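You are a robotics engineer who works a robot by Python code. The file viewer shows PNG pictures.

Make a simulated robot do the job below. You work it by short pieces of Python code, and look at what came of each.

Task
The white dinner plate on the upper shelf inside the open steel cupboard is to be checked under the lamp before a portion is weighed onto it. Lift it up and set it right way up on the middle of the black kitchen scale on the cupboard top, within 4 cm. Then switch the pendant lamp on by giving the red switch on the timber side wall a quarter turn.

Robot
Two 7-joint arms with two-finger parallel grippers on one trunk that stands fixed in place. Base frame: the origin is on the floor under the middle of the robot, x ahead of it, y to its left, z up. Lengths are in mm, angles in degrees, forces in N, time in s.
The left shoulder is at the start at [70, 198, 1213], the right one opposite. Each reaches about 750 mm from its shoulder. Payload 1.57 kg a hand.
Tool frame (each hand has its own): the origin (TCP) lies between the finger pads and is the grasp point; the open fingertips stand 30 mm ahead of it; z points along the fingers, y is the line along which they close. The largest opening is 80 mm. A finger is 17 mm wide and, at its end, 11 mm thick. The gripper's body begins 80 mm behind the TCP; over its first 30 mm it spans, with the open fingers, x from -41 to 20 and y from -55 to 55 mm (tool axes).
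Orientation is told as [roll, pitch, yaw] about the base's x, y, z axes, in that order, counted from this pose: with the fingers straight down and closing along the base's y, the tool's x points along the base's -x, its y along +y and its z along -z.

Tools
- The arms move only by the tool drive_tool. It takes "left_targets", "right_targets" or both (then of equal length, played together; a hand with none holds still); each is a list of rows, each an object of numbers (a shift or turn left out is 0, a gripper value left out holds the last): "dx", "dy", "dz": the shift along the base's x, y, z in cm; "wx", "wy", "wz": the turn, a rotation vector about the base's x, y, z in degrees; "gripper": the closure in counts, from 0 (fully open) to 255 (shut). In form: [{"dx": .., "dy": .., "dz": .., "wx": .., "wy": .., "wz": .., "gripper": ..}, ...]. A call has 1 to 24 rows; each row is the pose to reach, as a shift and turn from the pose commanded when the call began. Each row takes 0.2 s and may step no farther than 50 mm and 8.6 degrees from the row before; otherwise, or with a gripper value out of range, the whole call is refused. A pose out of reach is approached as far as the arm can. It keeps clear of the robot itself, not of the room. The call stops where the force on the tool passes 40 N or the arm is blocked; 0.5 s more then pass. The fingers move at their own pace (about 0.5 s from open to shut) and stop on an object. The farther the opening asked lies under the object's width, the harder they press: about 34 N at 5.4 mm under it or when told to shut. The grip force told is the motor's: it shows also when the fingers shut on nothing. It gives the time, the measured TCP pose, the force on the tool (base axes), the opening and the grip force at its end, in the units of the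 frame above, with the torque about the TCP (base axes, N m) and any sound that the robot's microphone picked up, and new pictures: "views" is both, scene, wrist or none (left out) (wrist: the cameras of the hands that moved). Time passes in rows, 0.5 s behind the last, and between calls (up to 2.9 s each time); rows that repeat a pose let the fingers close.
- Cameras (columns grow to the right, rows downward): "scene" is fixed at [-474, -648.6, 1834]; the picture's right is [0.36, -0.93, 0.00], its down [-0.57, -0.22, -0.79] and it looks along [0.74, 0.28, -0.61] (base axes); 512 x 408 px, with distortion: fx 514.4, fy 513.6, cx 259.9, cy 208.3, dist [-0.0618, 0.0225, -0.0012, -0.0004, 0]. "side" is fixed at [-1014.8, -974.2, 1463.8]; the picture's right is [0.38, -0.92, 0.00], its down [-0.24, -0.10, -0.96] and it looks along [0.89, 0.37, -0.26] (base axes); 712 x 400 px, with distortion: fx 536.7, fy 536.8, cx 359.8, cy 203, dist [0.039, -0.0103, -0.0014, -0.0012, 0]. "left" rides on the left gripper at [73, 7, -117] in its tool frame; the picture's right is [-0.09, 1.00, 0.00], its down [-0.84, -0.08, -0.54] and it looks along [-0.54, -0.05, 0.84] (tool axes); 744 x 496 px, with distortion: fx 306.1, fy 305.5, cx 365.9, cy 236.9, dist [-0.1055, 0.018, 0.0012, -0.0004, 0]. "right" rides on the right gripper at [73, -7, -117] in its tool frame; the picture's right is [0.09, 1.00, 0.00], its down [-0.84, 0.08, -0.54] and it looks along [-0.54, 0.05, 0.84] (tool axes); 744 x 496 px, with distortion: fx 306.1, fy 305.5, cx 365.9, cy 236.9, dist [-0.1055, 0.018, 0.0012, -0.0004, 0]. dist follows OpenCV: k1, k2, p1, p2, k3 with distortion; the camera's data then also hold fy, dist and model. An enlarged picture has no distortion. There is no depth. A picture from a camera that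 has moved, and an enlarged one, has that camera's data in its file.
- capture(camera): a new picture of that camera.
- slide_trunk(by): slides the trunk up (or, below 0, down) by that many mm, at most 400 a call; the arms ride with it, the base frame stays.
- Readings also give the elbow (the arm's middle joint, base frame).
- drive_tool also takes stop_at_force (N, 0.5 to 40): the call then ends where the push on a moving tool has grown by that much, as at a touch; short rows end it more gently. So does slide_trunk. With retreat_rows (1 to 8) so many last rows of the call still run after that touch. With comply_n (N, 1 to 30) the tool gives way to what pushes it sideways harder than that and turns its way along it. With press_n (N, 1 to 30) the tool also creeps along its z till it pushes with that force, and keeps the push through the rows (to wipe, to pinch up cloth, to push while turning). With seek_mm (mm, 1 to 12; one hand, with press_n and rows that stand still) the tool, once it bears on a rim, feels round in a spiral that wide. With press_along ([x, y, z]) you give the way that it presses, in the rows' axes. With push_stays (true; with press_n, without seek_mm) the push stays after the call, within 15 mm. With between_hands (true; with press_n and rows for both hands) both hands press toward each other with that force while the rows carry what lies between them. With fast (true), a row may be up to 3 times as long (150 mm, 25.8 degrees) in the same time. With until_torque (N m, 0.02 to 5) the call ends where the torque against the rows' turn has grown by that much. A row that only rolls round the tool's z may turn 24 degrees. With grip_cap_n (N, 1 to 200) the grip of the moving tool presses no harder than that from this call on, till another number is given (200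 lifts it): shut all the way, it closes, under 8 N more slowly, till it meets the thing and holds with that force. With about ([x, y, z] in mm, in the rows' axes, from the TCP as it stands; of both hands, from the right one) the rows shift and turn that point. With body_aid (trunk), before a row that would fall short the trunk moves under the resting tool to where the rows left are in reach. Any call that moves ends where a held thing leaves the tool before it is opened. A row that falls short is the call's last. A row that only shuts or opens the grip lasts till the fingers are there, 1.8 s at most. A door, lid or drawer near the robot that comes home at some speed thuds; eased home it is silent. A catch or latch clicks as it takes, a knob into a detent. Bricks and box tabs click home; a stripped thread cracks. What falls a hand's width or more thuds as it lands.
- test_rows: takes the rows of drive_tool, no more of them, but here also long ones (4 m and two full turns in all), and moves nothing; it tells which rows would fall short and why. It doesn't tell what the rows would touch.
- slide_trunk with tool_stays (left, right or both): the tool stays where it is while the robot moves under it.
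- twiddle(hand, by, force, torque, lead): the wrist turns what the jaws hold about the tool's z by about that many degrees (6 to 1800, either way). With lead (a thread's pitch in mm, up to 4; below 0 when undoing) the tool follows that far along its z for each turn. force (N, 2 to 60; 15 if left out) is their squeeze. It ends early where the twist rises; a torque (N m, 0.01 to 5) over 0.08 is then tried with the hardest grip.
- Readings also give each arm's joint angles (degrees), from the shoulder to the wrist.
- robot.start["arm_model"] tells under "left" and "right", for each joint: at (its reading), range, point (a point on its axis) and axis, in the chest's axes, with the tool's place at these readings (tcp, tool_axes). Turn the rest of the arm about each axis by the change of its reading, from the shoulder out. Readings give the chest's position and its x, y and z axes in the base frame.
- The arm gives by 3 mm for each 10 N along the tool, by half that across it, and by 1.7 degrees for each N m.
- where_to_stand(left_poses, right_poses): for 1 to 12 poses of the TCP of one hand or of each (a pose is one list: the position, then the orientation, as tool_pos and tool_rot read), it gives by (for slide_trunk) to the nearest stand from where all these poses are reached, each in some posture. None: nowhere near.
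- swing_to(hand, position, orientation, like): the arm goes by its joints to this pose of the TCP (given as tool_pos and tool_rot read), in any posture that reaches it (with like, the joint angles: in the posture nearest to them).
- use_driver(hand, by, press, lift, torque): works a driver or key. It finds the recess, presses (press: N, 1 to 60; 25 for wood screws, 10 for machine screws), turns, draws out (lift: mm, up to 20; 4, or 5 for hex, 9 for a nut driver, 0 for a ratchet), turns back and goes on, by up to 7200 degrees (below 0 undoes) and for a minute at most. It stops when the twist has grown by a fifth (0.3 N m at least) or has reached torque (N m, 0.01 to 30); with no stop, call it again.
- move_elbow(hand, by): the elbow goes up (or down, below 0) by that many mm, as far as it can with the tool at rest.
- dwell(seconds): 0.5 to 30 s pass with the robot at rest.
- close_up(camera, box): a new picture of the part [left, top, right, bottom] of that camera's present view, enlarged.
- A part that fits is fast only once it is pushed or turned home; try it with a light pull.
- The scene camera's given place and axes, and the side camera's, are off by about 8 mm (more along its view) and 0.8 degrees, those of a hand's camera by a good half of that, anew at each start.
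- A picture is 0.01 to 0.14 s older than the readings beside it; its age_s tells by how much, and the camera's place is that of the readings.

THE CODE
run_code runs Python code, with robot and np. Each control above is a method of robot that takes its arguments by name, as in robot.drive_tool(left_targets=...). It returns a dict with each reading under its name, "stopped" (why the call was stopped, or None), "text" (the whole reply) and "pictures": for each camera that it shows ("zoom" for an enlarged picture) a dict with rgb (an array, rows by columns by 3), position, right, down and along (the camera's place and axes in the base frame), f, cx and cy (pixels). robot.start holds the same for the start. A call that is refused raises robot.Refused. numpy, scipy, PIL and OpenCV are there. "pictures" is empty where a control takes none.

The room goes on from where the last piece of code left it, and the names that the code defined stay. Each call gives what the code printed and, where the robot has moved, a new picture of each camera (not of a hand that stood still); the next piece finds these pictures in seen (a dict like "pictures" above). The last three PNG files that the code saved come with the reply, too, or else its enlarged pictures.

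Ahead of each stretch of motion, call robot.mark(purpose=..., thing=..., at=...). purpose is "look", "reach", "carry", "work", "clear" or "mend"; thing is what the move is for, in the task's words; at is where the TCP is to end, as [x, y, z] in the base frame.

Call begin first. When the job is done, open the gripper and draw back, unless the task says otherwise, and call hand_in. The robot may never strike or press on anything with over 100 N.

Request:
begin()

```text
The code runs in /workdir/runs/start0.
time_s: 0.0
left_tool_pos: [389.2, -36.5, 1307.9]
left_tool_rot: [0.0, 0.0, 0.1]
left_ft_force: [-0.2, -0.7, 0.3]
left_moment: [-0.02, 0.04, -0.02]
left_opening: 79.9
left_gripper_force: 0.0
left_joint angles: [131.4, 5.1, -78.2, 69.8, 126.9, -115.1, 77.7]
left_elbow: [254.2, 193.0, 1382.0]
right_tool_pos: [322.3, -435.1, 1371.5]
right_tool_rot: [-0.1, 0.0, -0.1]
right_ft_force: [0.4, -0.8, 0.2]
right_moment: [0.0, -0.03, -0.03]
right_opening: 80.0
right_gripper_force: 0.1
right_joint angles: [154.1, -2.4, 92.8, 62.7, 29.1, 115.1, 106.5]
right_elbow: [181.8, -217.2, 1437.6]
trunk travel left (down, up): [-787.0, 153.0]
chest position: [3.0, -1.3, 1211.9]
chest axes: [[1.0, 0.0, -0.0022], [0.0, 1.0, 0.0011], [0.0022, -0.0011, 1.0]]
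at 0 s; pictures: scene, right, left, side
```

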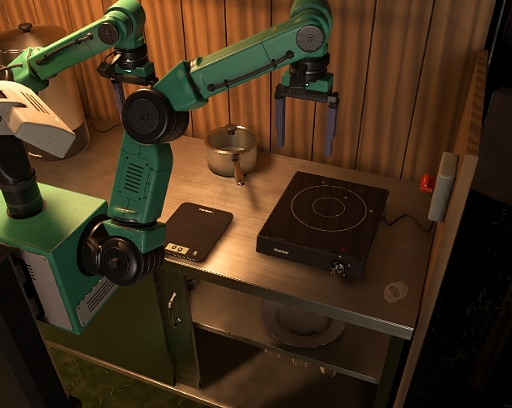

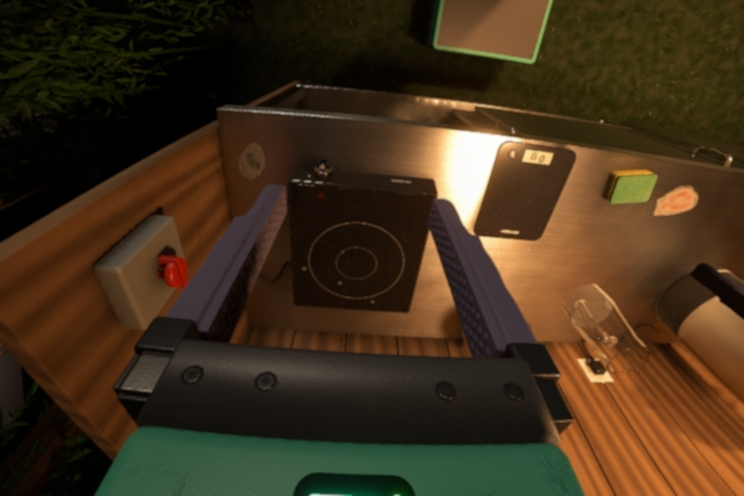

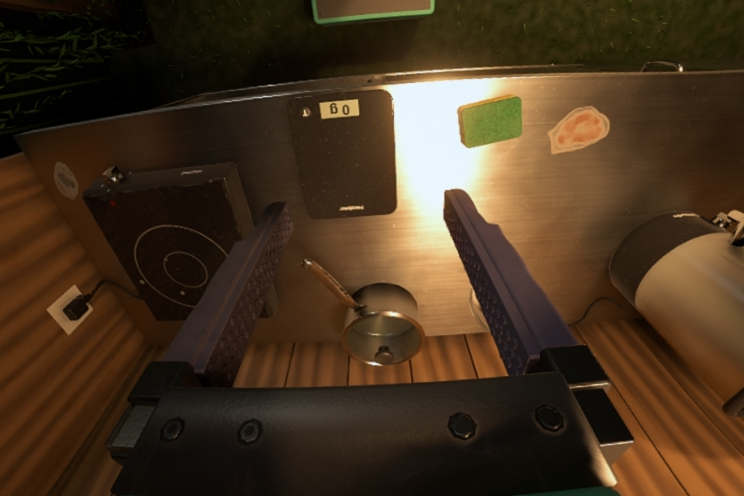

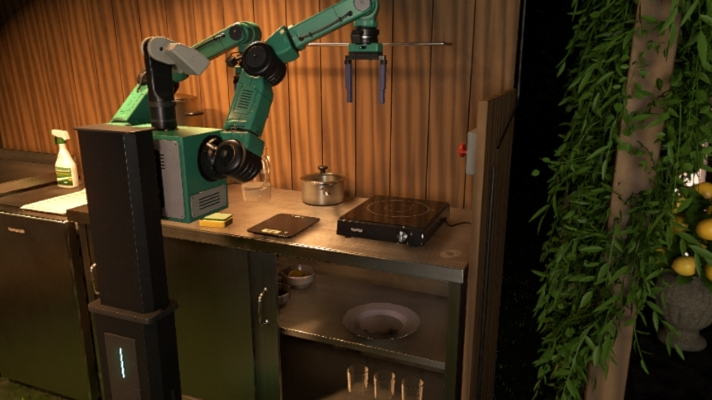

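```python
from PIL import Image
import cv2, json
S=robot.start
print(S.keys())
print(S['arm_model'])
for k,p in S['pictures'].items():
    print(k,{a:(b if a!='rgb' else b.shape) for a,b in p.items()})
z1=robot.close_up(camera='side',box=[260,240,480,400])
z2=robot.close_up(camera='scene',box=[170,260,400,408])
z3=robot.close_up(camera='scene',box=[390,130,480,240])
for z in (z1,z2,z3):
    print(z['text']); print({a:(b if a!='rgb' else b.shape) for a,b in z['pictures']['zoom'].items()})
```

```text
dict_keys(['stopped', 'text', 'time_s', 'left_tool_pos', 'left_tool_rot', 'left_ft_force', 'left_moment', 'left_opening', 'left_gripper_force', 'left_joint angles', 'left_elbow', 'right_tool_pos', 'right_tool_rot', 'right_ft_force', 'right_moment', 'right_opening', 'right_gripper_force', 'right_joint angles', 'right_elbow', 'trunk travel left (down, up)', 'chest position', 'chest axes', 'pictures', 'arm_model'])
{'left': {'at': [131.41, 5.14, -78.25, 69.77, 126.94, -115.14, 77.69], 'range': [[-66.0, 170.0], [-23.0, 147.0], [-147.0, 147.0], [2.0, 144.0], [-164.0, 164.0], [-115.0, 115.0], [-172.0, 172.0]], 'point': [[67.3, 134.8, 0.3], [67.3, 199.7, 0.2], [123.2, 206.4, 49.7], [251.7, 195.2, 171.1], [289.4, 126.3, 225.3], [382.8, -32.7, 308.3], [383.0, -32.8, 253.3]], 'axis': [[0.0, -1.0, 0.0011], [-0.6631, 0.0008, 0.7485], [-0.7455, -0.0903, -0.6604], [0.6629, -0.2037, -0.7205], [-0.1927, 0.8835, -0.427], [-0.9767, -0.2148, -0.0036], [-0.0041, 0.0017, 1.0]], 'slides': [False, False, False, False, False, False, False], 'tcp': [383.7, -33.1, 98.3], 'tool_axes': [[-1.0, -0.0016, -0.0041], [-0.0016, 1.0, -0.0017], [0.0041, -0.0017, -1.0]]}, 'right': {'at': [154.07, -2.45, 92.83, 62.7, 29.1, 115.12, 106.48], 'range': [[-66.0, 170.0], [-23.0, 147.0], [-147.0, 147.0], [2.0, 144.0],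 [-164.0, 164.0], [-115.0, 115.0], [-172.0, 172.0]], 'point': [[67.3, -132.2, 0.6], [67.3, -197.0, 0.7], [99.9, -193.8, 68.1], [177.8, -213.9, 225.9], [211.0, -279.2, 286.9], [315.6, -430.9, 370.2], [315.8, -431.1, 315.2]], 'axis': [[0.0, -1.0, 0.0011], [0.9003, -0.0005, -0.4354], [0.435, 0.0437, 0.8994], [0.8982, 0.0489, -0.4368], [0.2555, -0.8667, 0.4284], [0.9588, 0.2841, 0.003], [0.0041, -0.0033, -1.0]], 'slides': [False, False, False, False, False, False, False], 'tcp': [316.5, -431.6, 160.2], 'tool_axes': [[-1.0, -0.0004, -0.0041], [-0.0004, 1.0, -0.0033], [0.0041, -0.0033, -1.0]]}}
scene {'position': array([-474. , -648.6, 1834. ]), 'right': array([ 0.3597, -0.9331,  0.    ]), 'down': array([-0.5692, -0.2194, -0.7924]), 'along': array([ 0.7394,  0.285 , -0.61  ]), 'f': 514.4, 'cx': 259.9, 'cy': 208.3, 'fy': 513.6, 'dist': array([-0.0618,  0.0225, -0.0012, -0.0004,  0.    ]), 'model': 'radial', 'age_s': 0.02, 'rgb': (408, 512, 3)}
right {'position': array([ 248.8, -441.6, 1488.3]), 'right': array([-0.093 ,  0.9957, -0.0015]), 'down': array([0.8376, 0.079 , 0.5405]), 'along': array([ 0.5382,  0.049 , -0.8414]), 'f': 306.1, 'cx': 365.9, 'cy': 236.9, 'fy': 305.5, 'dist': array([-0.1055,  0.018 ,  0.0012, -0.0004,  0.    ]), 'model': 'radial', 'age_s': 0.02, 'rgb': (496, 744, 3)}
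left {'position': array([ 315.2,  -29.7, 1426.5]), 'right': array([ 0.0917,  0.9958, -0.0021]), 'down': array([ 0.8369, -0.0759,  0.542 ]), 'along': array([ 0.5396, -0.0515, -0.8404]), 'f': 306.1, 'cx': 365.9, 'cy': 236.9, 'fy': 305.5, 'dist': array([-0.1055,  0.018 ,  0.0012, -0.0004,  0.    ]), 'model': 'radial', 'age_s': 0.047, 'rgb': (496, 744, 3)}
side {'position': array([-1014.8,  -974.2,  1463.8]), 'right': array([ 0.3825, -0.9239,  0.    ]), 'down': array([-0.2421, -0.1003, -0.965 ]), 'along': array([ 0.8916,  0.3692, -0.2621]), 'f': 536.7, 'cx': 359.8, 'cy': 203.0, 'fy': 536.8, 'dist': array([ 0.039 , -0.0103, -0.0014, -0.0012,  0.    ]), 'model': 'radial', 'age_s': 0.042, 'rgb': (400, 712, 3)}
2.50 times; it has an f, cx and cy of its own
{'position': array([-1014.8,  -974.2,  1463.8]), 'right': array([ 0.3825, -0.9239,  0.    ]), 'down': array([-0.2421, -0.1003, -0.965 ]), 'along': array([ 0.8916,  0.3692, -0.2621]), 'f': 1339.7, 'cx': 330.3, 'cy': -92.3, 'age_s': 0.042, 'rgb': (398, 712, 3)}
2.20 times; it has an f, cx and cy of its own
{'position': array([-474. , -648.6, 1834. ]), 'right': array([ 0.3597, -0.9331,  0.    ]), 'down': array([-0.5692, -0.2194, -0.7924]), 'along': array([ 0.7394,  0.285 , -0.61  ]), 'f': 1130.2, 'cx': 199.6, 'cy': -59.5, 'age_s': 0.02, 'rgb': (410, 512, 3)}
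3.67 times; it has an f, cx and cy of its own
{'position': array([-474. , -648.6, 1834. ]), 'right': array([ 0.3597, -0.9331,  0.    ]), 'down': array([-0.5692, -0.2194, -0.7924]), 'along': array([ 0.7394,  0.285 , -0.61  ]), 'f': 1888.7, 'cx': -393.1, 'cy': 291.0, 'age_s': 0.02, 'rgb': (410, 512, 3)}
at 0 s; pictures: 002_zoom.png, 003_zoom.png, 004_zoom.png
```

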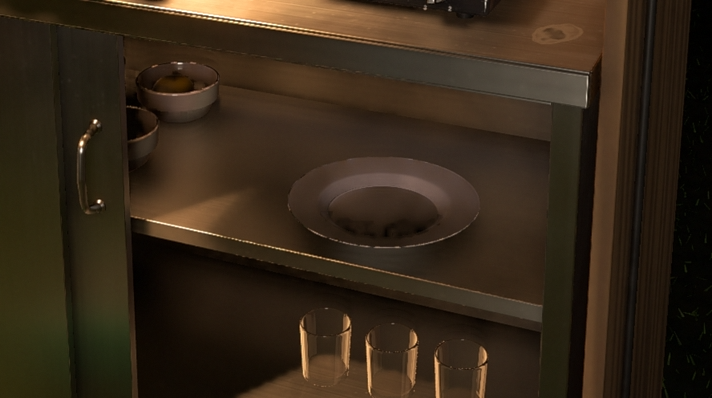

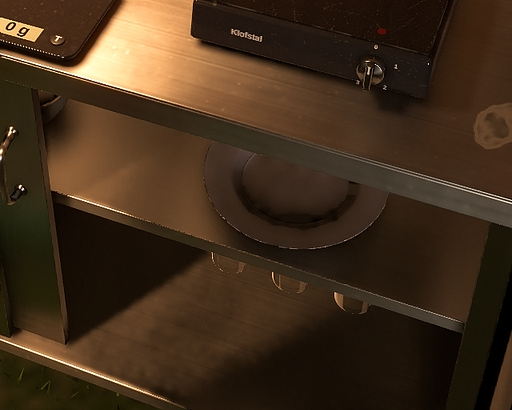

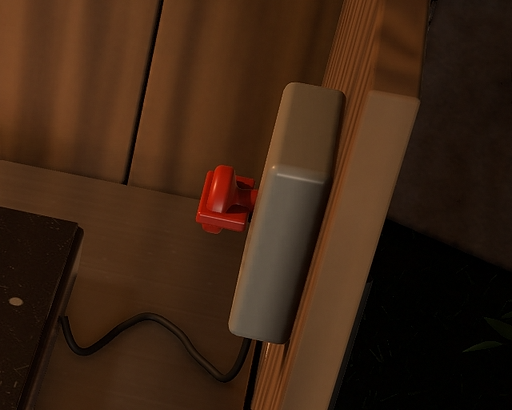

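```python
def ray(p,u,v):
    if 'dist' in p and p.get('dist') is not None:
        K=np.array([[p['f'],0,p['cx']],[0,p.get('fy',p['f']),p['cy']],[0,0,1.]])
        xy=cv2.undistortPointsIter(np.array([[[u,v]]],float),K,np.array(p['dist'],float),None,None,(3,100,1e-9))[0,0] if hasattr(cv2,'undistortPointsIter') else cv2.undistortPoints(np.array([[[u,v]]],float),K,np.array(p['dist'],float))[0,0]
    else:
        xy=[(u-p['cx'])/p['f'],(v-p['cy'])/p['f']]
    d=xy[0]*np.array(p['right'])+xy[1]*np.array(p['down'])+np.array(p['along'])
    return np.array(p['position'],float),d/np.linalg.norm(d)
def proj(p,X):
    X=np.atleast_2d(np.array(X,float))-np.array(p['position'])
    c=np.stack([X@p['right'],X@p['down'],X@p['along']],1)
    x=c[:,0]/c[:,2];y=c[:,1]/c[:,2]
    if 'dist' in p and p.get('dist') is not None:
        k1,k2,p1,p2,k3=p['dist'];r2=x*x+y*y
        s=1+k1*r2+k2*r2*r2+k3*r2**3
        x,y=x*s+2*p1*x*y+p2*(r2+2*x*x),y*s+p1*(r2+2*y*y)+2*p2*x*y
    return np.stack([p['f']*x+p['cx'],p.get('fy',p['f'])*y+p['cy']],1)
def tri(*obs):
    A=np.zeros((3,3));b=np.zeros(3);R=[]
    for p,u,v in obs:
        o,d=ray(p,u,v);M=np.eye(3)-np.outer(d,d);A+=M;b+=M@o;R.append((o,M))
    X=np.linalg.solve(A,b)
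    return X.round(1),[round(float(np.linalg.norm(M@(X-o))),1) for o,M in R]
def onplane(p,u,v,ax,val):
    o,d=ray(p,u,v);return (o+d*(val-o[ax])/d[ax]).round(1)
def zoom(cam,box):
    return robot.close_up(camera=cam,box=box)['pictures']['zoom']
def save(p,name,gamma=1,sc=1):
    a=p['rgb'] if isinstance(p,dict) else p
    a=(255*(a/255.)**gamma).astype(np.uint8)
    im=Image.fromarray(a)
    if sc!=1: im=im.resize((int(im.width*sc),int(im.height*sc)),Image.BICUBIC)
    im.save(name)
P0=S['pictures']
Z1,Z2,Z3=[z['pictures']['zoom'] for z in (z1,z2,z3)]
Z4=zoom('right',[80,190,240,340]);Z5=zoom('side',[430,115,510,185]);Z6=zoom('side',[330,285,435,350])
save(Z4,'a.png',0.7);save(Z5,'b.png',0.7);save(Z6,'c.png',0.6)
```

```text
at 0 s; pictures: a.png, b.png, c.png
```

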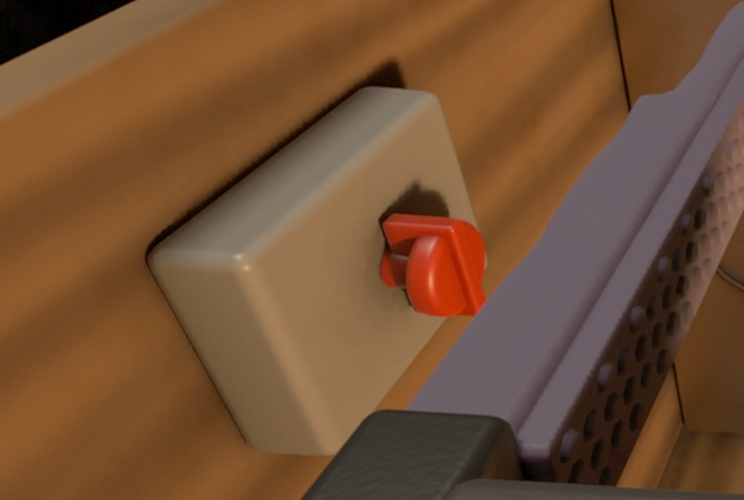

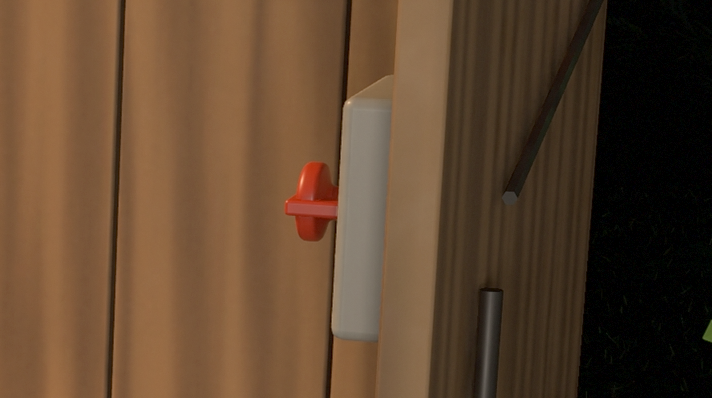

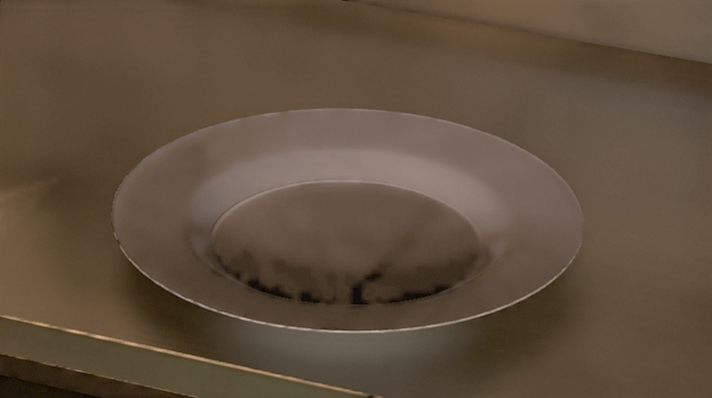

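```python
Z7=zoom('scene',[150,185,255,275]);Z8=zoom('left',[260,65,430,235]);Z9=zoom('right',[455,120,600,255])
save(Z7,'a.png',0.7);save(Z8,'b.png',0.7);save(Z9,'c.png',0.7)
```

```text
at 0 s; pictures: a.png, b.png, c.png
```

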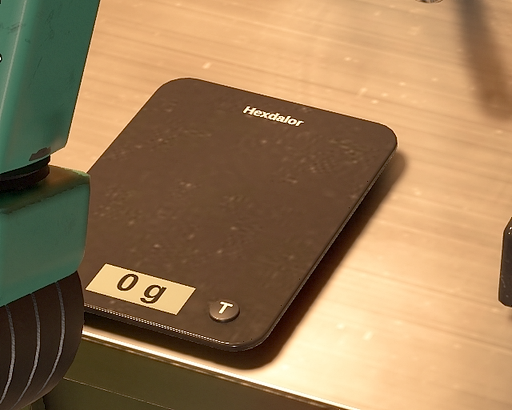

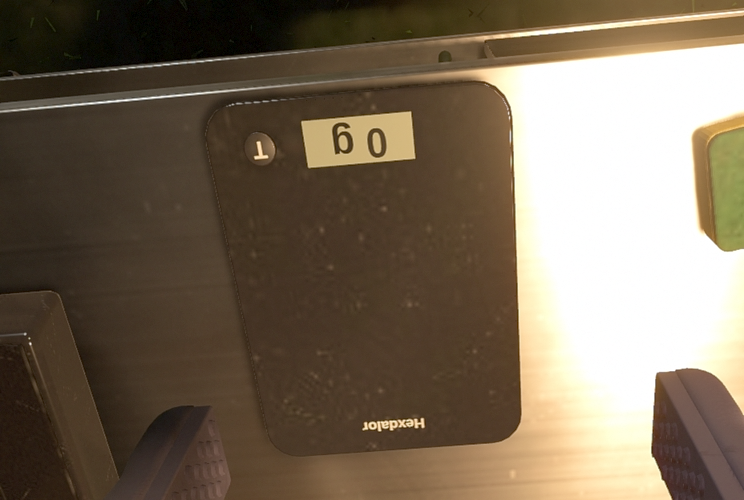

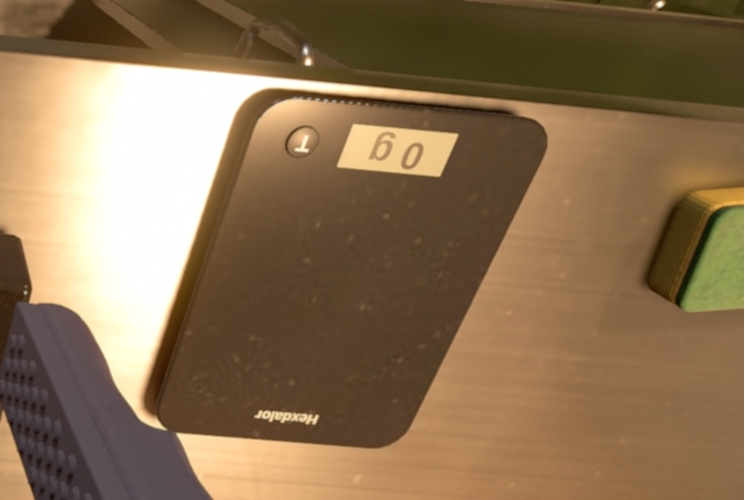

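```python
Z10=zoom('side',[230,195,340,260]);Z11=zoom('right',[200,60,400,190]);Z12=zoom('scene',[330,270,450,408])
save(Z10,'a.png',0.7);save(Z11,'b.png',0.6);save(Z12,'c.png',0.6)
```

```text
at 0 s; pictures: a.png, b.png, c.png
```

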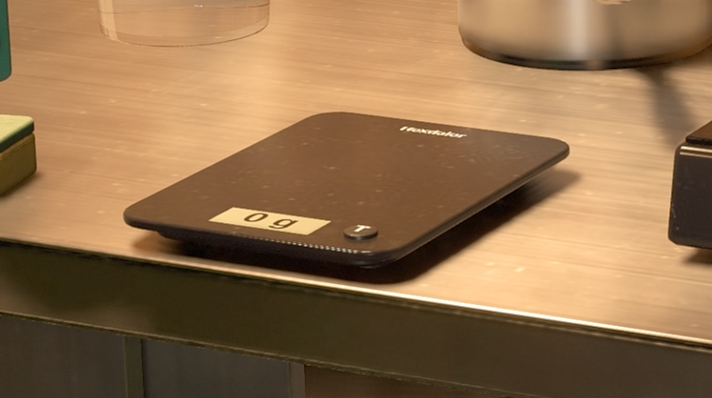

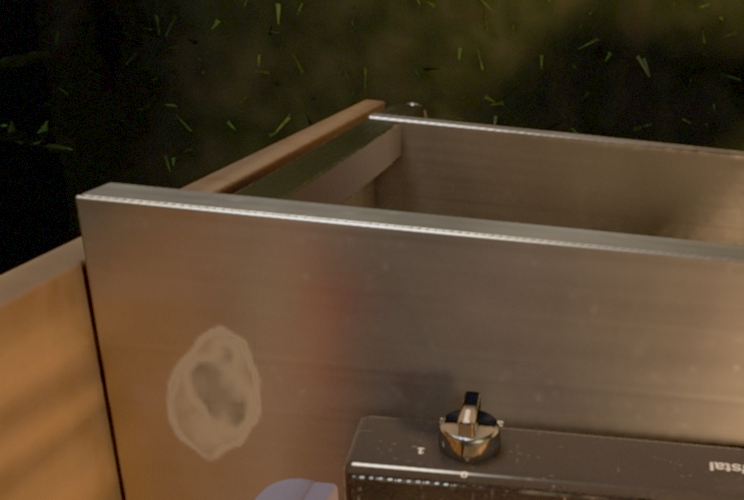

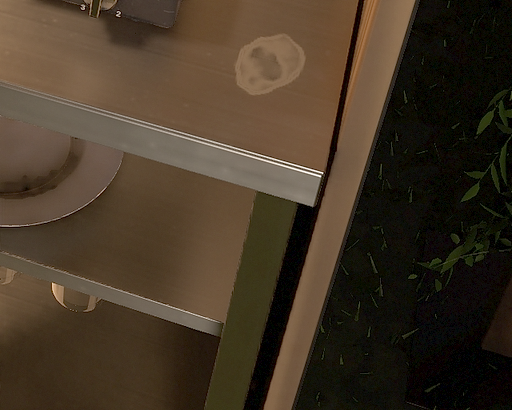

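```python
Z13=zoom('scene',[260,90,360,170]);Z14=zoom('side',[320,50,420,115]);Z15=zoom('scene',[90,60,170,130])
save(Z13,'a.png',0.7);save(Z14,'b.png',0.6);save(Z15,'c.png',0.6)
for Z in (Z13,Z14):
    print(proj(Z,[[322.3,-435.1+45,1341.5],[322.3,-435.1-45,1341.5]]))
print(proj(Z15,[[389.2,-36.5+45,1277.9],[389.2,-36.5-45,1277.9]]))
obs={
'A':[(Z7,196,288),(Z8,307,167),(Z9,336,167),(Z10,332,221)],
'B':[(Z7,179,315),(Z8,301,121),(Z9,353,124),(Z10,307,235)],
'C':[(Z7,105,264),(Z8,415,159),(Z9,441,177),(Z10,235,208)],
'D':[(Z7,86,289),(Z8,411,111),(Z9,459,134),(Z10,209,221)],
'E':[(Z7,273,117),(Z8,393,424),(Z9,286,417),(Z10,433,132)],
'T':[(Z7,225,308),(Z8,260,150),(Z9,303,143),(Z10,361,229)],
'cc':[(Z11,78,197),(Z12,323,174),(Z1,589,73)],
'cb':[(Z11,108,183),(Z12,315,207),(Z1,587,107)],
'stain':[(Z11,215,392),(Z12,269,64),(Z1,557,34),(P0['left'],66,181)],
'box':[(Z3,275,168),(Z4,243,260),(Z5,348,103)],
'br':[(Z3,197,213),(Z4,453,226),(Z5,287,201)],
}
for k,o in obs.items(): print(k,tri(*o))
```

```text
[[122.91429112 279.52041103]
 [360.19716058 325.64071919]]
[[228.21836535 331.79469092]
 [422.15250597 338.67808939]]
[[240.10101523 366.83300335]
 [440.47657565 406.88802032]]
A (array([ 407.6, -112.3,  919.4]), [4.5, 1.7, 6.8, 4.0])
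B (array([ 383.9, -112. ,  918.6]), [3.4, 2.0, 6.4, 4.4])
C (array([408.6, -51.4, 918.4]), [4.6, 2.0, 6.2, 4.2])
D (array([384.2, -51.4, 918.4]), [3.7, 2.0, 6.7, 4.3])
E (array([570.8, -82.9, 920. ]), [4.4, 3.0, 6.6, 3.9])
T (array([ 395.9, -136.7,  921.6]), [4.0, 2.0, 6.7, 4.0])
cc (array([ 366.4, -708.8,  898.8]), [2.4, 5.1, 2.8])
cb (array([ 365.6, -709.4,  858.8]), [2.6, 4.8, 2.3])
stain (array([ 463.1, -649.5,  902.8]), [1.1, 3.6, 3.1, 0.6])
box (array([ 460.7, -682.5, 1258.6]), [2.8, 2.2, 4.9])
br (array([ 483.4, -649.3, 1205.4]), [4.2, 1.4, 5.5])
at 0 s; pictures: a.png, b.png, c.png
```

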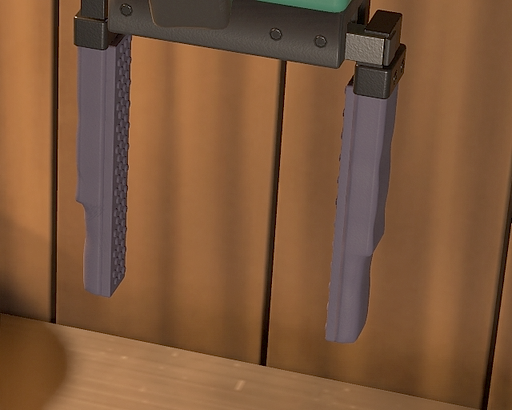

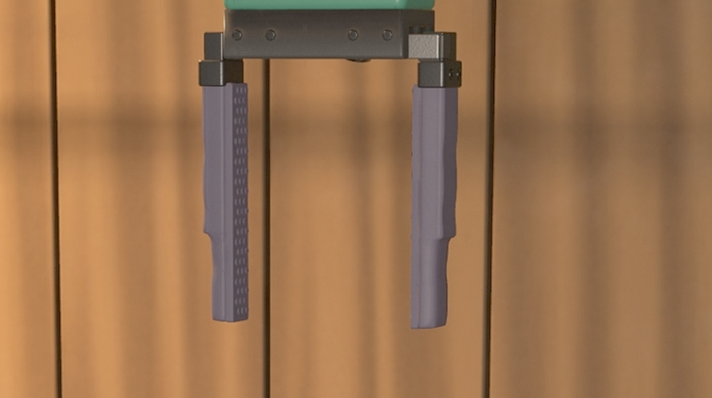

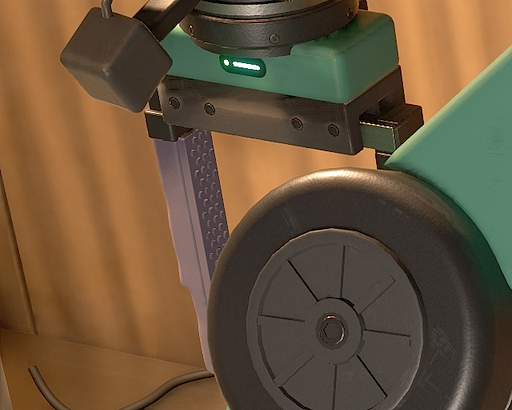

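```python
from scipy.spatial.transform import Rotation as Rot
R0=np.diag([-1.,1,-1])
def Rtool(rpy): return Rot.from_euler('xyz',rpy,degrees=True).as_matrix()@R0
def rpy_of(R): return Rot.from_matrix(R@R0.T).as_euler('xyz',degrees=True)
Z16=zoom('right',[245,150,475,250]);Z17=zoom('left',[250,150,490,250])
save(Z16,'a.png',0.6,1.5);save(Z17,'b.png',0.6,1.5)
for Z,h in ((Z16,'right'),(Z17,'left')):
    R=Rtool(S[h+'_tool_rot']);t=np.array(S[h+'_tool_pos'])
    print(1.5*proj(Z,[t+R@np.array([x,y,30]) for y in (-40,40) for x in (8.5,-8.5)]))
```

```text
[[224.46468438 300.56842262]
 [230.38406082 438.97553722]
 [951.1565015  364.38844793]
 [917.83332426 496.01384549]]
[[194.41460711 359.29874054]
 [225.56492088 484.15024974]
 [882.29142446 300.15453684]
 [876.58994124 431.36590557]]
at 0 s; pictures: a.png, b.png
```

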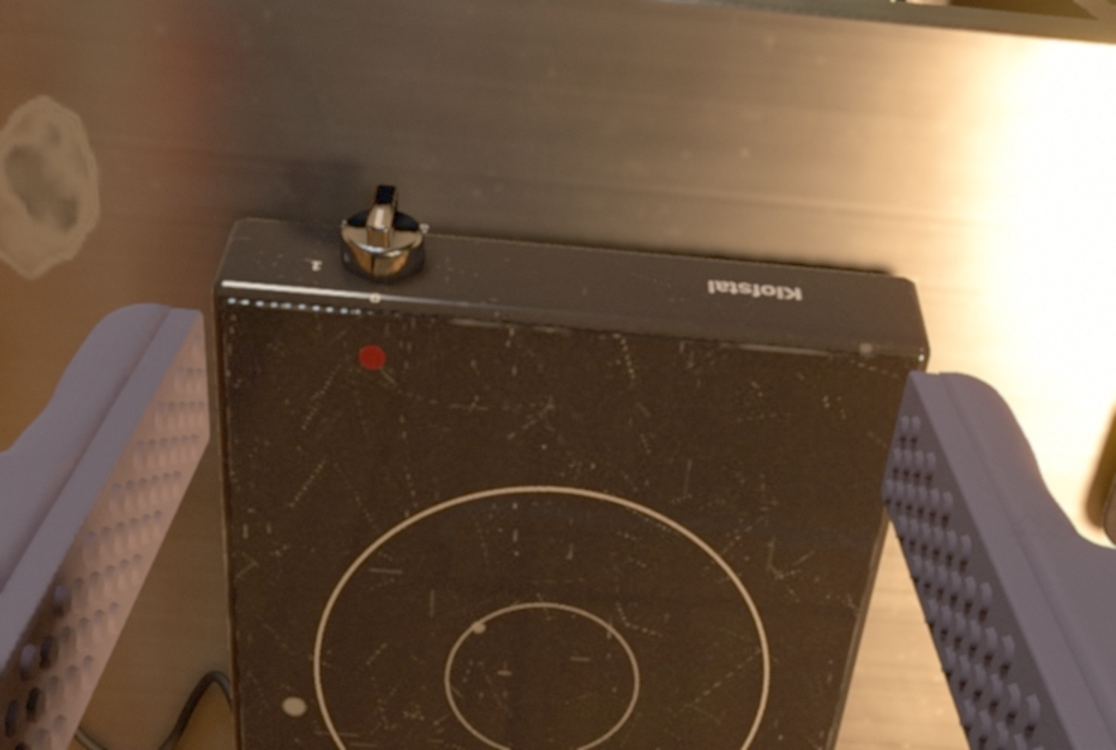

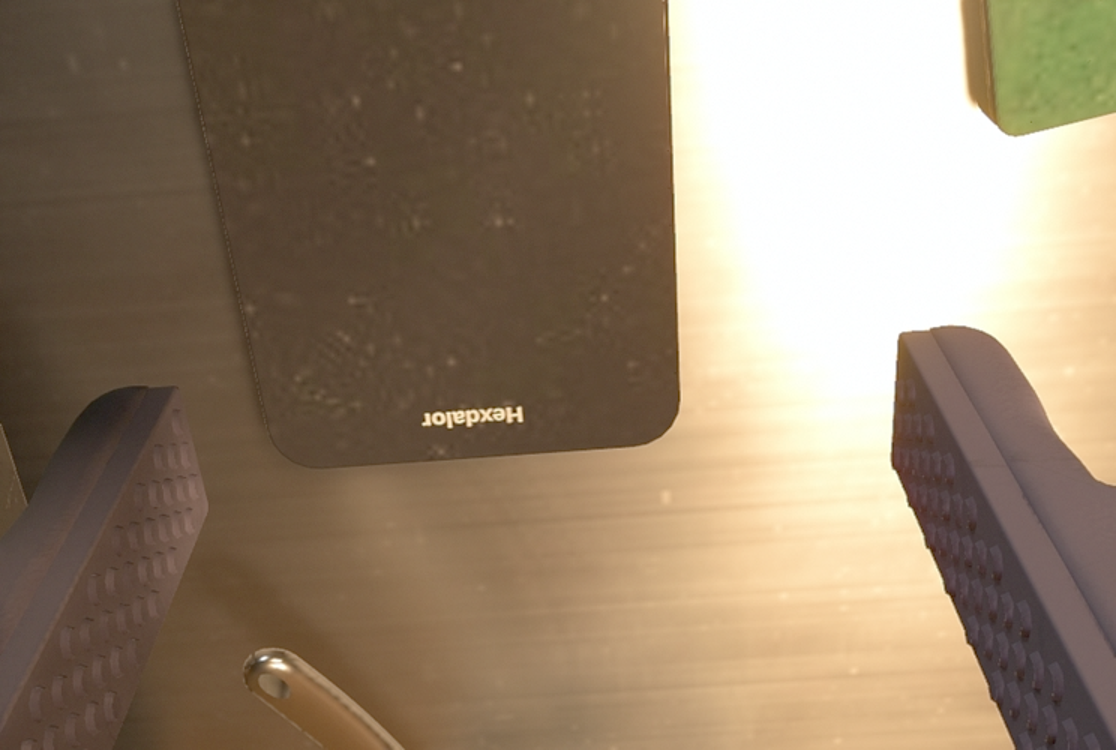

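```python
from scipy.optimize import least_squares
for Z,c in [(Z1,'side'),(Z2,'scene'),(Z3,'scene'),(Z4,'right'),(Z5,'side'),(Z6,'side'),(Z7,'scene'),(Z8,'left'),(Z9,'right'),(Z10,'side'),(Z11,'right'),(Z12,'scene'),(Z13,'scene'),(Z14,'side'),(Z15,'scene'),(Z16,'right'),(Z17,'left')]: Z['cam']=c
for c in P0: P0[c]['cam']=c
def zoom(cam,box):
    p=robot.close_up(camera=cam,box=box)['pictures']['zoom'];p['cam']=cam;return p
def cap(cam):
    p=robot.capture(camera=cam)['pictures'][cam];p['cam']=cam;return p
cams=['scene','side','left','right']
COR={c:np.zeros(6) for c in cams}
def cor(p,C=None):
    C=COR if C is None else C
    c=C[p['cam']];M=np.stack([p['right'],p['down'],p['along']],1)
    q=dict(p);q['position']=np.array(p['position'])+M@c[3:]
    M2=M@Rot.from_rotvec(np.radians(c[:3])).as_matrix()
    q['right'],q['down'],q['along']=M2.T
    return q
known=[]
def tp(h,v,S=S): return np.array(S[h+'_tool_pos'])+Rtool(S[h+'_tool_rot'])@np.array(v,float)
known+=[(Z13,110,297,tp('right',[8.5,40,30])),(Z14,234,322,tp('right',[8.5,40,30])),(Z13,325,339,tp('right',[8.5,-40,30])),(Z14,411,328,tp('right',[8.5,-40,30]))]
for Z,h,uv in ((Z16,'right',[(202,311),(210,441),(910,372),(882,497)]),(Z17,'left',[(178,386),(208,509),(899,333),(892,462)])):
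    for (u,v),(x,y) in zip(uv,[(8.5,-40),(-8.5,-40),(8.5,40),(-8.5,40)]): known.append((Z,u/1.5,v/1.5,tp(h,[x,y,30])))
obs['red']=[(Z16,372/1.5,357/1.5),(Z2,382,31),(P0['left'],113,204)]
obs['klof']=[(Z16,755/1.5,290/1.5),(Z2,246,35),(P0['left'],191.5,171.5)]
def ba(obs,known):
    names=list(obs)
    x0=np.concatenate([np.concatenate([COR[c] for c in cams])]+[tri(*[(cor(p),u,v) for p,u,v in obs[n]])[0] for n in names])
    def sig(p): return max(0.7,1.5*p['f']/1500) if p['f']>600 else 0.7
    def res(x):
        C={c:x[6*i:6*i+6] for i,c in enumerate(cams)};r=[]
        for c in cams:
            s=1 if c in('scene','side') else .55
            r+=list(C[c]/(s*np.array([.5,.5,.5,4.5,4.5,8])))
        for i,n in enumerate(names):
            X=x[24+3*i:27+3*i]
            for p,u,v in obs[n]: r+=list((proj(cor(p,C),X)[0]-[u,v])/sig(p))
        for p,u,v,X in known: r+=list((proj(cor(p,C),X)[0]-[u,v])/3)
        return np.array(r)
    s=least_squares(res,x0,loss='soft_l1',f_scale=2)
    for i,c in enumerate(cams): COR[c]=s.x[6*i:6*i+6];print(c,COR[c].round(2))
    for i,n in enumerate(names): print(n,tri(*[(cor(p),u,v) for p,u,v in obs[n]]))
    print([ (proj(cor(p),X)[0]-[u,v]).round(1) for p,u,v,X in known])
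ba(obs,known)
```

```text
scene [-0.1  -0.16 -0.    8.21 -2.78  1.49]
side [-0.19  0.09 -0.14 -3.19  0.19  5.26]
left [ 0.03 -0.14 -0.42  0.59 -3.91  6.56]
right [-0.16 -0.04  0.1   3.57 -0.42 -5.24]
A (array([ 408.2, -112.1,  917. ]), [0.3, 0.2, 0.5, 0.5])
B (array([ 384.4, -111.9,  916.3]), [1.3, 0.2, 0.1, 1.1])
C (array([408.8, -51.5, 916.4]), [0.3, 0.5, 0.5, 0.4])
D (array([384.5, -51.6, 916.5]), [0.6, 0.1, 0.3, 0.5])
E (array([571.7, -82.3, 916.8]), [0.2, 0.3, 0.2, 0.5])
T (array([ 396.6, -136.5,  919.1]), [0.7, 0.2, 0.5, 0.6])
cc (array([ 366.9, -709.8,  896.4]), [0.5, 0.7, 0.3])
cb (array([ 366.3, -710.4,  856.3]), [0.6, 0.7, 0.6])
stain (array([ 465.5, -650.4,  899.1]), [0.7, 0.5, 0.4, 0.3])
box (array([ 462.4, -684. , 1256.6]), [0.7, 0.7, 0.2])
br (array([ 486.3, -650.6, 1202.5]), [0.7, 0.6, 1.1])
red (array([ 499.3, -501.7,  964.6]), [0.1, 0.1, 0.3])
klof (array([ 468.7, -348.8,  933.6]), [0.8, 0.3, 0.9])
[array([ 3.3, -1.5]), array([ 0.4, -2.1]), array([ 0.3, -1.9]), array([-2.7, -1.7]), array([ 1.7, -1.2]), array([1.2, 1.2]), array([-0.5, -1.7]), array([-1.8, -0.2]), array([ 1.1, -1.2]), array([2.7, 2.4]), array([-1.3, -3.2]), array([-1.6,  0.9])]
at 0 s; pictures: none, as the robot has not moved
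```

```python
def OP(p,u,v,ax,val): return onplane(cor(p),u,v,ax,val)
def TRI(*o): return tri(*[(cor(p),u,v) for p,u,v in o])
print('scale edges',[OP(Z8,u,v,2,917) for u,v in [(207,140),(268,430),(300,456),(490,443),(521,410),(513,115),(470,82),(240,101)]])
rim={ 'side':(Z6,[(112,215),(140,161),(200,128),(270,112),(340,108),(420,115),(500,139),(560,177),(583,222),(565,268),(500,308),(440,324),(370,331),(300,329),(230,315),(170,291),(125,255)]),
 'scene':(Z2,[(205,175),(213,204),(238,231),(270,245),(305,249),(340,243),(368,227),(386,203),(209,147)])}
def rimres(x):
    r=[]
    for p,uv in rim.values():
        for u,v in uv:
            o,d=ray(cor(p),u,v);X=o+d*(x[2]-o[2])/d[2]
            r.append(np.hypot(*(X[:2]-x[:2]))-x[3])
    return r
s=least_squares(rimres,[550,-400,650,130]);print(s.x,np.round(s.fun,1))
# shelf corner at the post, top and bottom of the lip
print('shelf top at post',TRI((Z12,222,324),(Z1,542,307)),TRI((Z12,220,336),(Z1,541,331)))
def line_y(pa,uva,pb,uvb):
    # an edge parallel to y: x,z
    def r(x):
        out=[]
        for p,uv in ((pa,uva),(pb,uvb)):
            for u,v in uv:
                o,d=ray(cor(p),u,v);n=np.cross(d,[0,1,0]);n/=np.linalg.norm(n)
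                out.append(n@(np.array([x[0],0,x[1]])-o))
        return out
    s=least_squares(r,[400,600]);return s.x.round(1),s.fun.round(1)
print('shelf front edge',line_y(Z1,[(134,218),(330,260),(540,306)],Z2,[(52,192),(250,253),(462,322)]))
print('counter edge',line_y(Z1,[(150,5),(589,73)],Z2,[(0,55),(510,203)]))
print('post',[OP(Z1,u,v,0,385) for u,v in [(551,105),(541,390),(124,40),(135,390)]],[OP(Z2,u,v,0,385) for u,v in [(490,225),(449,408),(38,90),(67,343)]])
print('door bottom',TRI((Z2,46,170),(Z1,128,150)))
print('handle',TRI((Z2,12,131),(Z1,95,124)),TRI((Z2,21,192),(Z1,99,205)))
print('hob',[OP(P0['left'],u,v,2,964) for u,v in [(226,178),(83,196),(157,321)]],OP(Z16,925/1.5,357/1.5,2,962),OP(Z16,218/1.5,288/1.5,2,962))
print('pan handle end',TRI((P0['left'],306,263),(P0['scene'],240,183)))
Z18=zoom('scene',[250,285,355,360]);save(Z18,'a.png',0.5,2)
save(Z6,'b.png',0.5,1.5)
```

```text
scale edges [array([ 389.5, -164.7,  917. ]), array([ 569.2, -165.6,  917. ]), array([ 590.5, -147.9,  917. ]), array([591.1, -19.7, 917. ]), array([568.3,   1.7, 917. ]), array([391.2,   3. , 917. ]), array([373.2, -19.1, 917. ]), array([ 371.8, -142.5,  917. ])]
[ 596.64397841 -388.64778733  568.54182283  134.28055426] [ 0.   1.   1.7  0.8 -0.2 -0.2 -1.4 -0.6 -0.   0.3 -0.2 -0.5 -0.6  0.7
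  0.7  1.   1.3 -3.3 -1.6  0.2 -0.3 -0.7  0.1  0.5  1.4 -0. ]
shelf top at post (array([ 449. , -658.1,  547.4]), [5.3, 5.3]) (array([ 463.4, -657.3,  505.4]), [7.4, 7.4])
shelf front edge (array([459.9, 539. ]), array([ 0.2, -0.4,  0.2,  0.8, -1.5,  0.7]))
counter edge (array([361.7, 900.3]), array([-1.4,  1.4, -2. ,  1.9]))
post [array([ 385. , -665.4,  843.7]), array([ 385. , -670.7,  472.8]), array([ 385. , -106.7,  839. ]), array([ 385. , -101.5,  318.3])] [array([ 385. , -664.9,  827.4]), array([ 385. , -669.3,  456.5]), array([ 385. , -107.9,  834.2]), array([ 385. , -103. ,  285.6])]
door bottom (array([ 386. , -104.7,  683.4]), [0.5, 0.5])
handle (array([423.4, -32.9, 692.3]), [1.0, 1.0]) (array([417.8, -36.7, 573.8]), [0.9, 0.9])
hob [array([ 475.5, -273.8,  964. ]), array([ 478.1, -555.3,  964. ]), array([ 799.1, -562.4,  964. ])] [ 480.1 -281.5  962. ] [ 476.4 -562.1  962. ]
pan handle end (array([ 632.5, -165.6,  996.4]), [0.4, 0.4])
at 0 s; pictures: a.png, b.png
```

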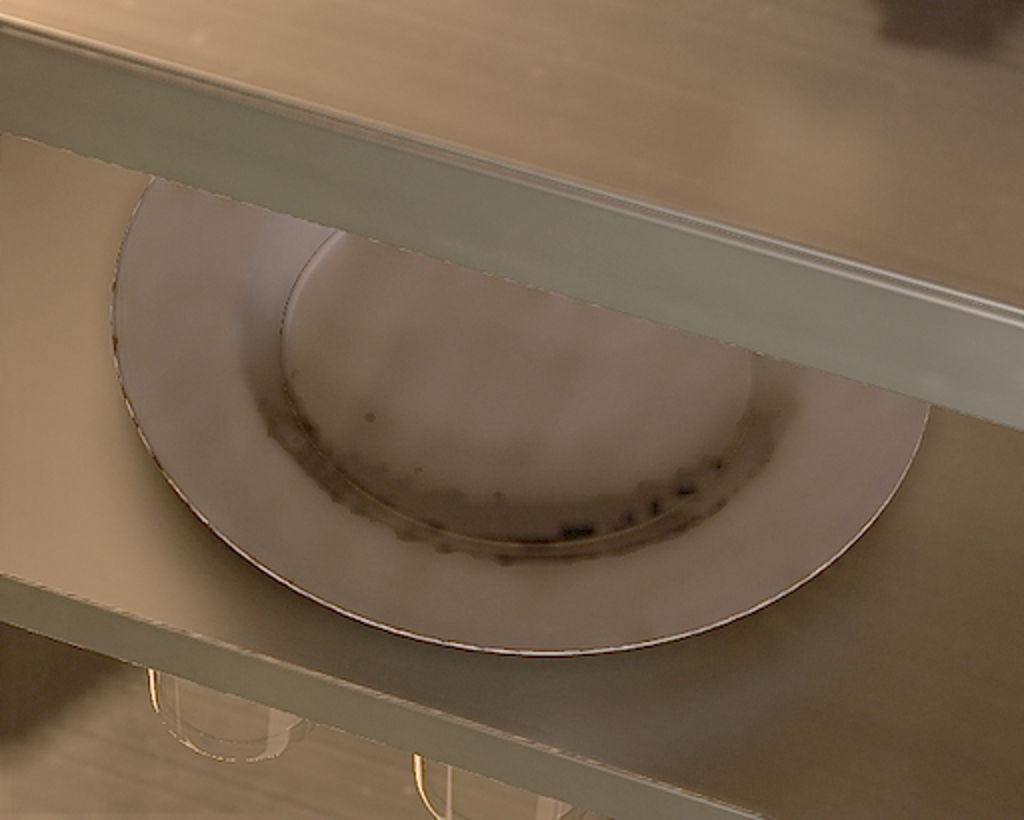

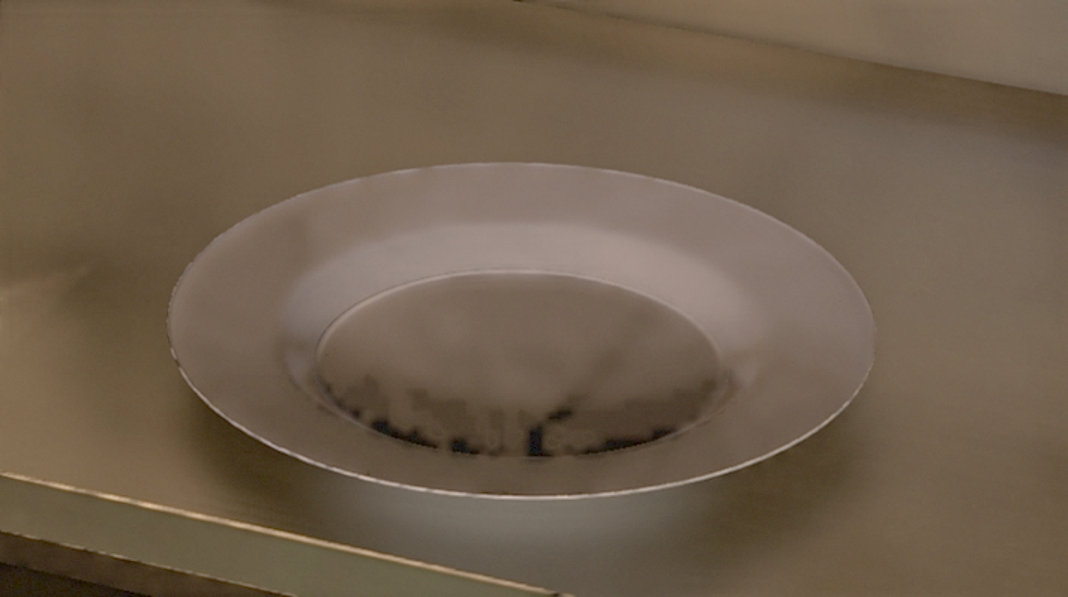

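```python
PC=s.x.copy()
def circ(views,x0,fixc=None):
    def f(x):
        x=np.r_[fixc,x] if fixc is not None else x
        r=[]
        for p,uv,sc in views:
            for u,v in uv:
                o,d=ray(cor(p),u/sc,v/sc);X=o+d*(x[2]-o[2])/d[2]
                r.append(np.hypot(*(X[:2]-x[:2]))-x[3])
        return r
    s=least_squares(f,x0);return s.x.round(1),np.round(s.fun,1)
print('rim',circ([(Z6,rim['side'][1],1),(Z18,[(150,181),(120,250),(112,320),(128,405),(165,475),(210,525),(280,580),(350,616),(440,644),(540,655),(640,646),(730,621),(810,577),(875,520),(915,455),(928,408)],2)],PC))
well=[(Z6,[(318,360),(335,322),(380,293),(440,275),(510,269),(580,277),(650,297),(700,331),(722,370),(690,425),(620,449),(540,457),(450,452),(380,432)],1.5),(Z18,[(335,230),(297,280),(281,340),(292,410),(330,468),(390,514),(460,540),(540,547),(620,533),(690,496),(740,435),(752,380)],2)]
print('well',circ(well,[597,-389,545,76]),circ(well,[545,76],PC[:2]))
print('shoulder',circ([(Z6,[(280,335),(300,285),(350,252),(420,230),(510,222),(600,231),(680,256),(740,295),(765,345)],1.5)],[555,92],PC[:2]))
AM=S['arm_model']
def fk(q,h='right',chest=None):
    m=AM[h];R=np.eye(3);t=np.zeros(3);pts=[];axs=[]
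    for i in range(7):
        p=np.array(m['point'][i]);a=np.array(m['axis'][i]);a=a/np.linalg.norm(a)
        pts.append(R@p+t);axs.append(R@a)
        Ri=Rot.from_rotvec(a*np.radians(q[i]-m['at'][i])).as_matrix()
        t=t+R@(p-Ri@p);R=R@Ri
    c=np.array(S['chest position']) if chest is None else np.array([3,-1.3,chest])
    return R@np.array(m['tcp'])+t+c,R@np.array(m['tool_axes']).T,np.array(pts)+c,np.array(axs)
print(fk(S['right_joint angles']))
print(fk([0,0,0,0,0,0,0]))
print(fk([0,0,0,90,0,0,0]))
r=robot.test_rows(right_targets=[dict(dx=-8,dz=-20),dict(dx=-8,dz=-40),dict(dx=-8,dz=-70)]);print(r)
```

```text
rim (array([ 597.9, -388.4,  567.9,  134.5]), array([ 0.1,  1. ,  1.6,  0.7, -0.3, -0.4, -1.6, -0.9, -0.3,  0.1, -0.3,
       -0.7, -0.7,  0.6,  0.6,  1. ,  1.3, -0. , -0.5, -0.9, -0.8, -0.7,
       -1.1, -0.7, -0.4, -0. ,  0. , -0.2,  0.2,  0.2,  1.1,  1.3,  0.8]))
well (array([ 593.6, -389. ,  551.8,   76.6]), array([-0.3, -0.2, -0.6, -0.6, -0.8, -2.3, -1.5, -1.2,  1. ,  2.3, -1.3,
       -3.7, -2.1, -0.5,  3.2,  1.6,  0.4,  0.3,  0.3,  0.6,  0.5,  0.2,
        0.4,  0.8,  1.7,  1.7])) (array([550.1,  77.1]), array([ 0.1,  0.4, -0.2, -0.3, -0.6, -2.5, -2. , -2. , -0. ,  1.3, -2.3,
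       -4.5, -2.5, -0.5,  2.3,  1.2,  0.5,  0.9,  1.3,  1.8,  1.7,  1.2,
        1.1,  1.1,  1.4,  0.9]))
shoulder (array([562.4,  92.3]), array([-0.6,  0.3,  0.3,  0.7,  0.4, -0.4, -1.1, -0.5,  0.8]))
(array([ 319.23402129, -433.27106979, 1372.10543925]), array([[-9.99996898e-01,  8.02424592e-04,  4.74299657e-03],
       [ 8.01355492e-04,  1.00000048e+00, -3.08041252e-03],
       [-4.74678053e-03, -3.07497467e-03, -9.99997858e-01]]), array([[  70.3       , -133.5       , 1212.5       ],
       [  70.29998496, -198.3       , 1212.6       ],
       [ 102.86586082, -195.16531885, 1280.01956321],
       [ 180.66243176, -215.41957337, 1437.85086151],
       [ 213.77354857, -280.78179753, 1498.83252758],
       [ 318.198994  , -432.61712744, 1582.10496563],
       [ 318.43434308, -432.80502841, 1527.10506286]]), array([[ 0.00000000e+00, -9.99999395e-01,  1.09999933e-03],
       [ 9.00476751e-01, -4.99453056e-04, -4.34903865e-01],
       [ 4.34533058e-01,  4.28272002e-02,  8.99637067e-01],
       [ 8.98503053e-01,  4.83811530e-02, -4.36292938e-01],
       [ 2.54531980e-01, -8.67166316e-01,  4.28060803e-01],
       [ 9.59030119e-01,  2.83280197e-01,  3.68251453e-03],
       [ 4.74293088e-03, -3.08036985e-03, -9.99984008e-01]]))
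(array([  71.99709384, -256.64831052,  467.63641718]), array([[-1.00000613e+00,  4.02179486e-05,  2.16891360e-03],
       [ 5.13863405e-05,  1.00000493e+00, -1.08988914e-03],
       [-2.17027923e-03, -1.08815542e-03, -1.00001090e+00]]), array([[  70.3       , -133.5       , 1212.5       ],
       [  70.31255847, -198.30006   , 1212.54545134],
       [  70.46834346, -198.46013397, 1137.60740955],
       [  98.64237059, -198.72122996,  962.73769798],
       [  71.1340006 , -198.80622246,  871.46550968],
       [  71.48761001, -256.46061039,  677.63881773],
       [  71.59640722, -256.49084914,  622.63820638]]), array([[ 0.00000000e+00, -9.99999395e-01,  1.09999933e-03],
       [-9.99997777e-01, -2.33780656e-05, -2.10841881e-03],
       [ 2.09855491e-03, -1.13810991e-03, -9.99997150e-01],
       [-5.48480099e-05, -9.99999346e-01,  1.14198731e-03],
       [ 2.19525888e-03, -1.12545435e-03, -9.99996957e-01],
       [-1.76621950e-05, -9.99999399e-01,  1.09628816e-03],
       [ 2.16888356e-03, -1.08987405e-03, -9.99997054e-01]]))
(array([ 593.80633355, -256.14188111,  936.16112377]), array([[ 2.17021908e-03,  1.01007853e-06,  1.00001150e+00],
       [-1.14309695e-03,  1.00000486e+00, -1.41473467e-07],
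       [-1.00000548e+00, -1.15662398e-03,  2.16891232e-03]]), array([[  70.3       , -133.5       , 1212.5       ],
       [  70.31255847, -198.30006   , 1212.54545134],
       [  70.46834346, -198.46013397, 1137.60740955],
       [  98.64237059, -198.72122996,  962.73769798],
       [ 189.91459727, -198.73991982,  935.22933038],
       [ 383.80385303, -256.18309271,  935.65168952],
       [ 438.80446475, -256.15340792,  935.76045113]]), array([[ 0.00000000e+00, -9.99999395e-01,  1.09999933e-03],
       [-9.99997777e-01, -2.33780656e-05, -2.10841881e-03],
       [ 2.09855491e-03, -1.13810991e-03, -9.99997150e-01],
       [-5.48480099e-05, -9.99999346e-01,  1.14198731e-03],
       [ 9.99997590e-01, -3.56902666e-05,  2.19530016e-03],
       [-9.14882916e-06, -9.99999305e-01,  1.17917310e-03],
       [ 9.99997648e-01, -1.41471508e-07,  2.16888228e-03]]))
{'stopped': None, 'text': 'every row is in reach', 'every row is in reach': '', 'pictures': {}}
at 0 s; pictures: scene, side
```

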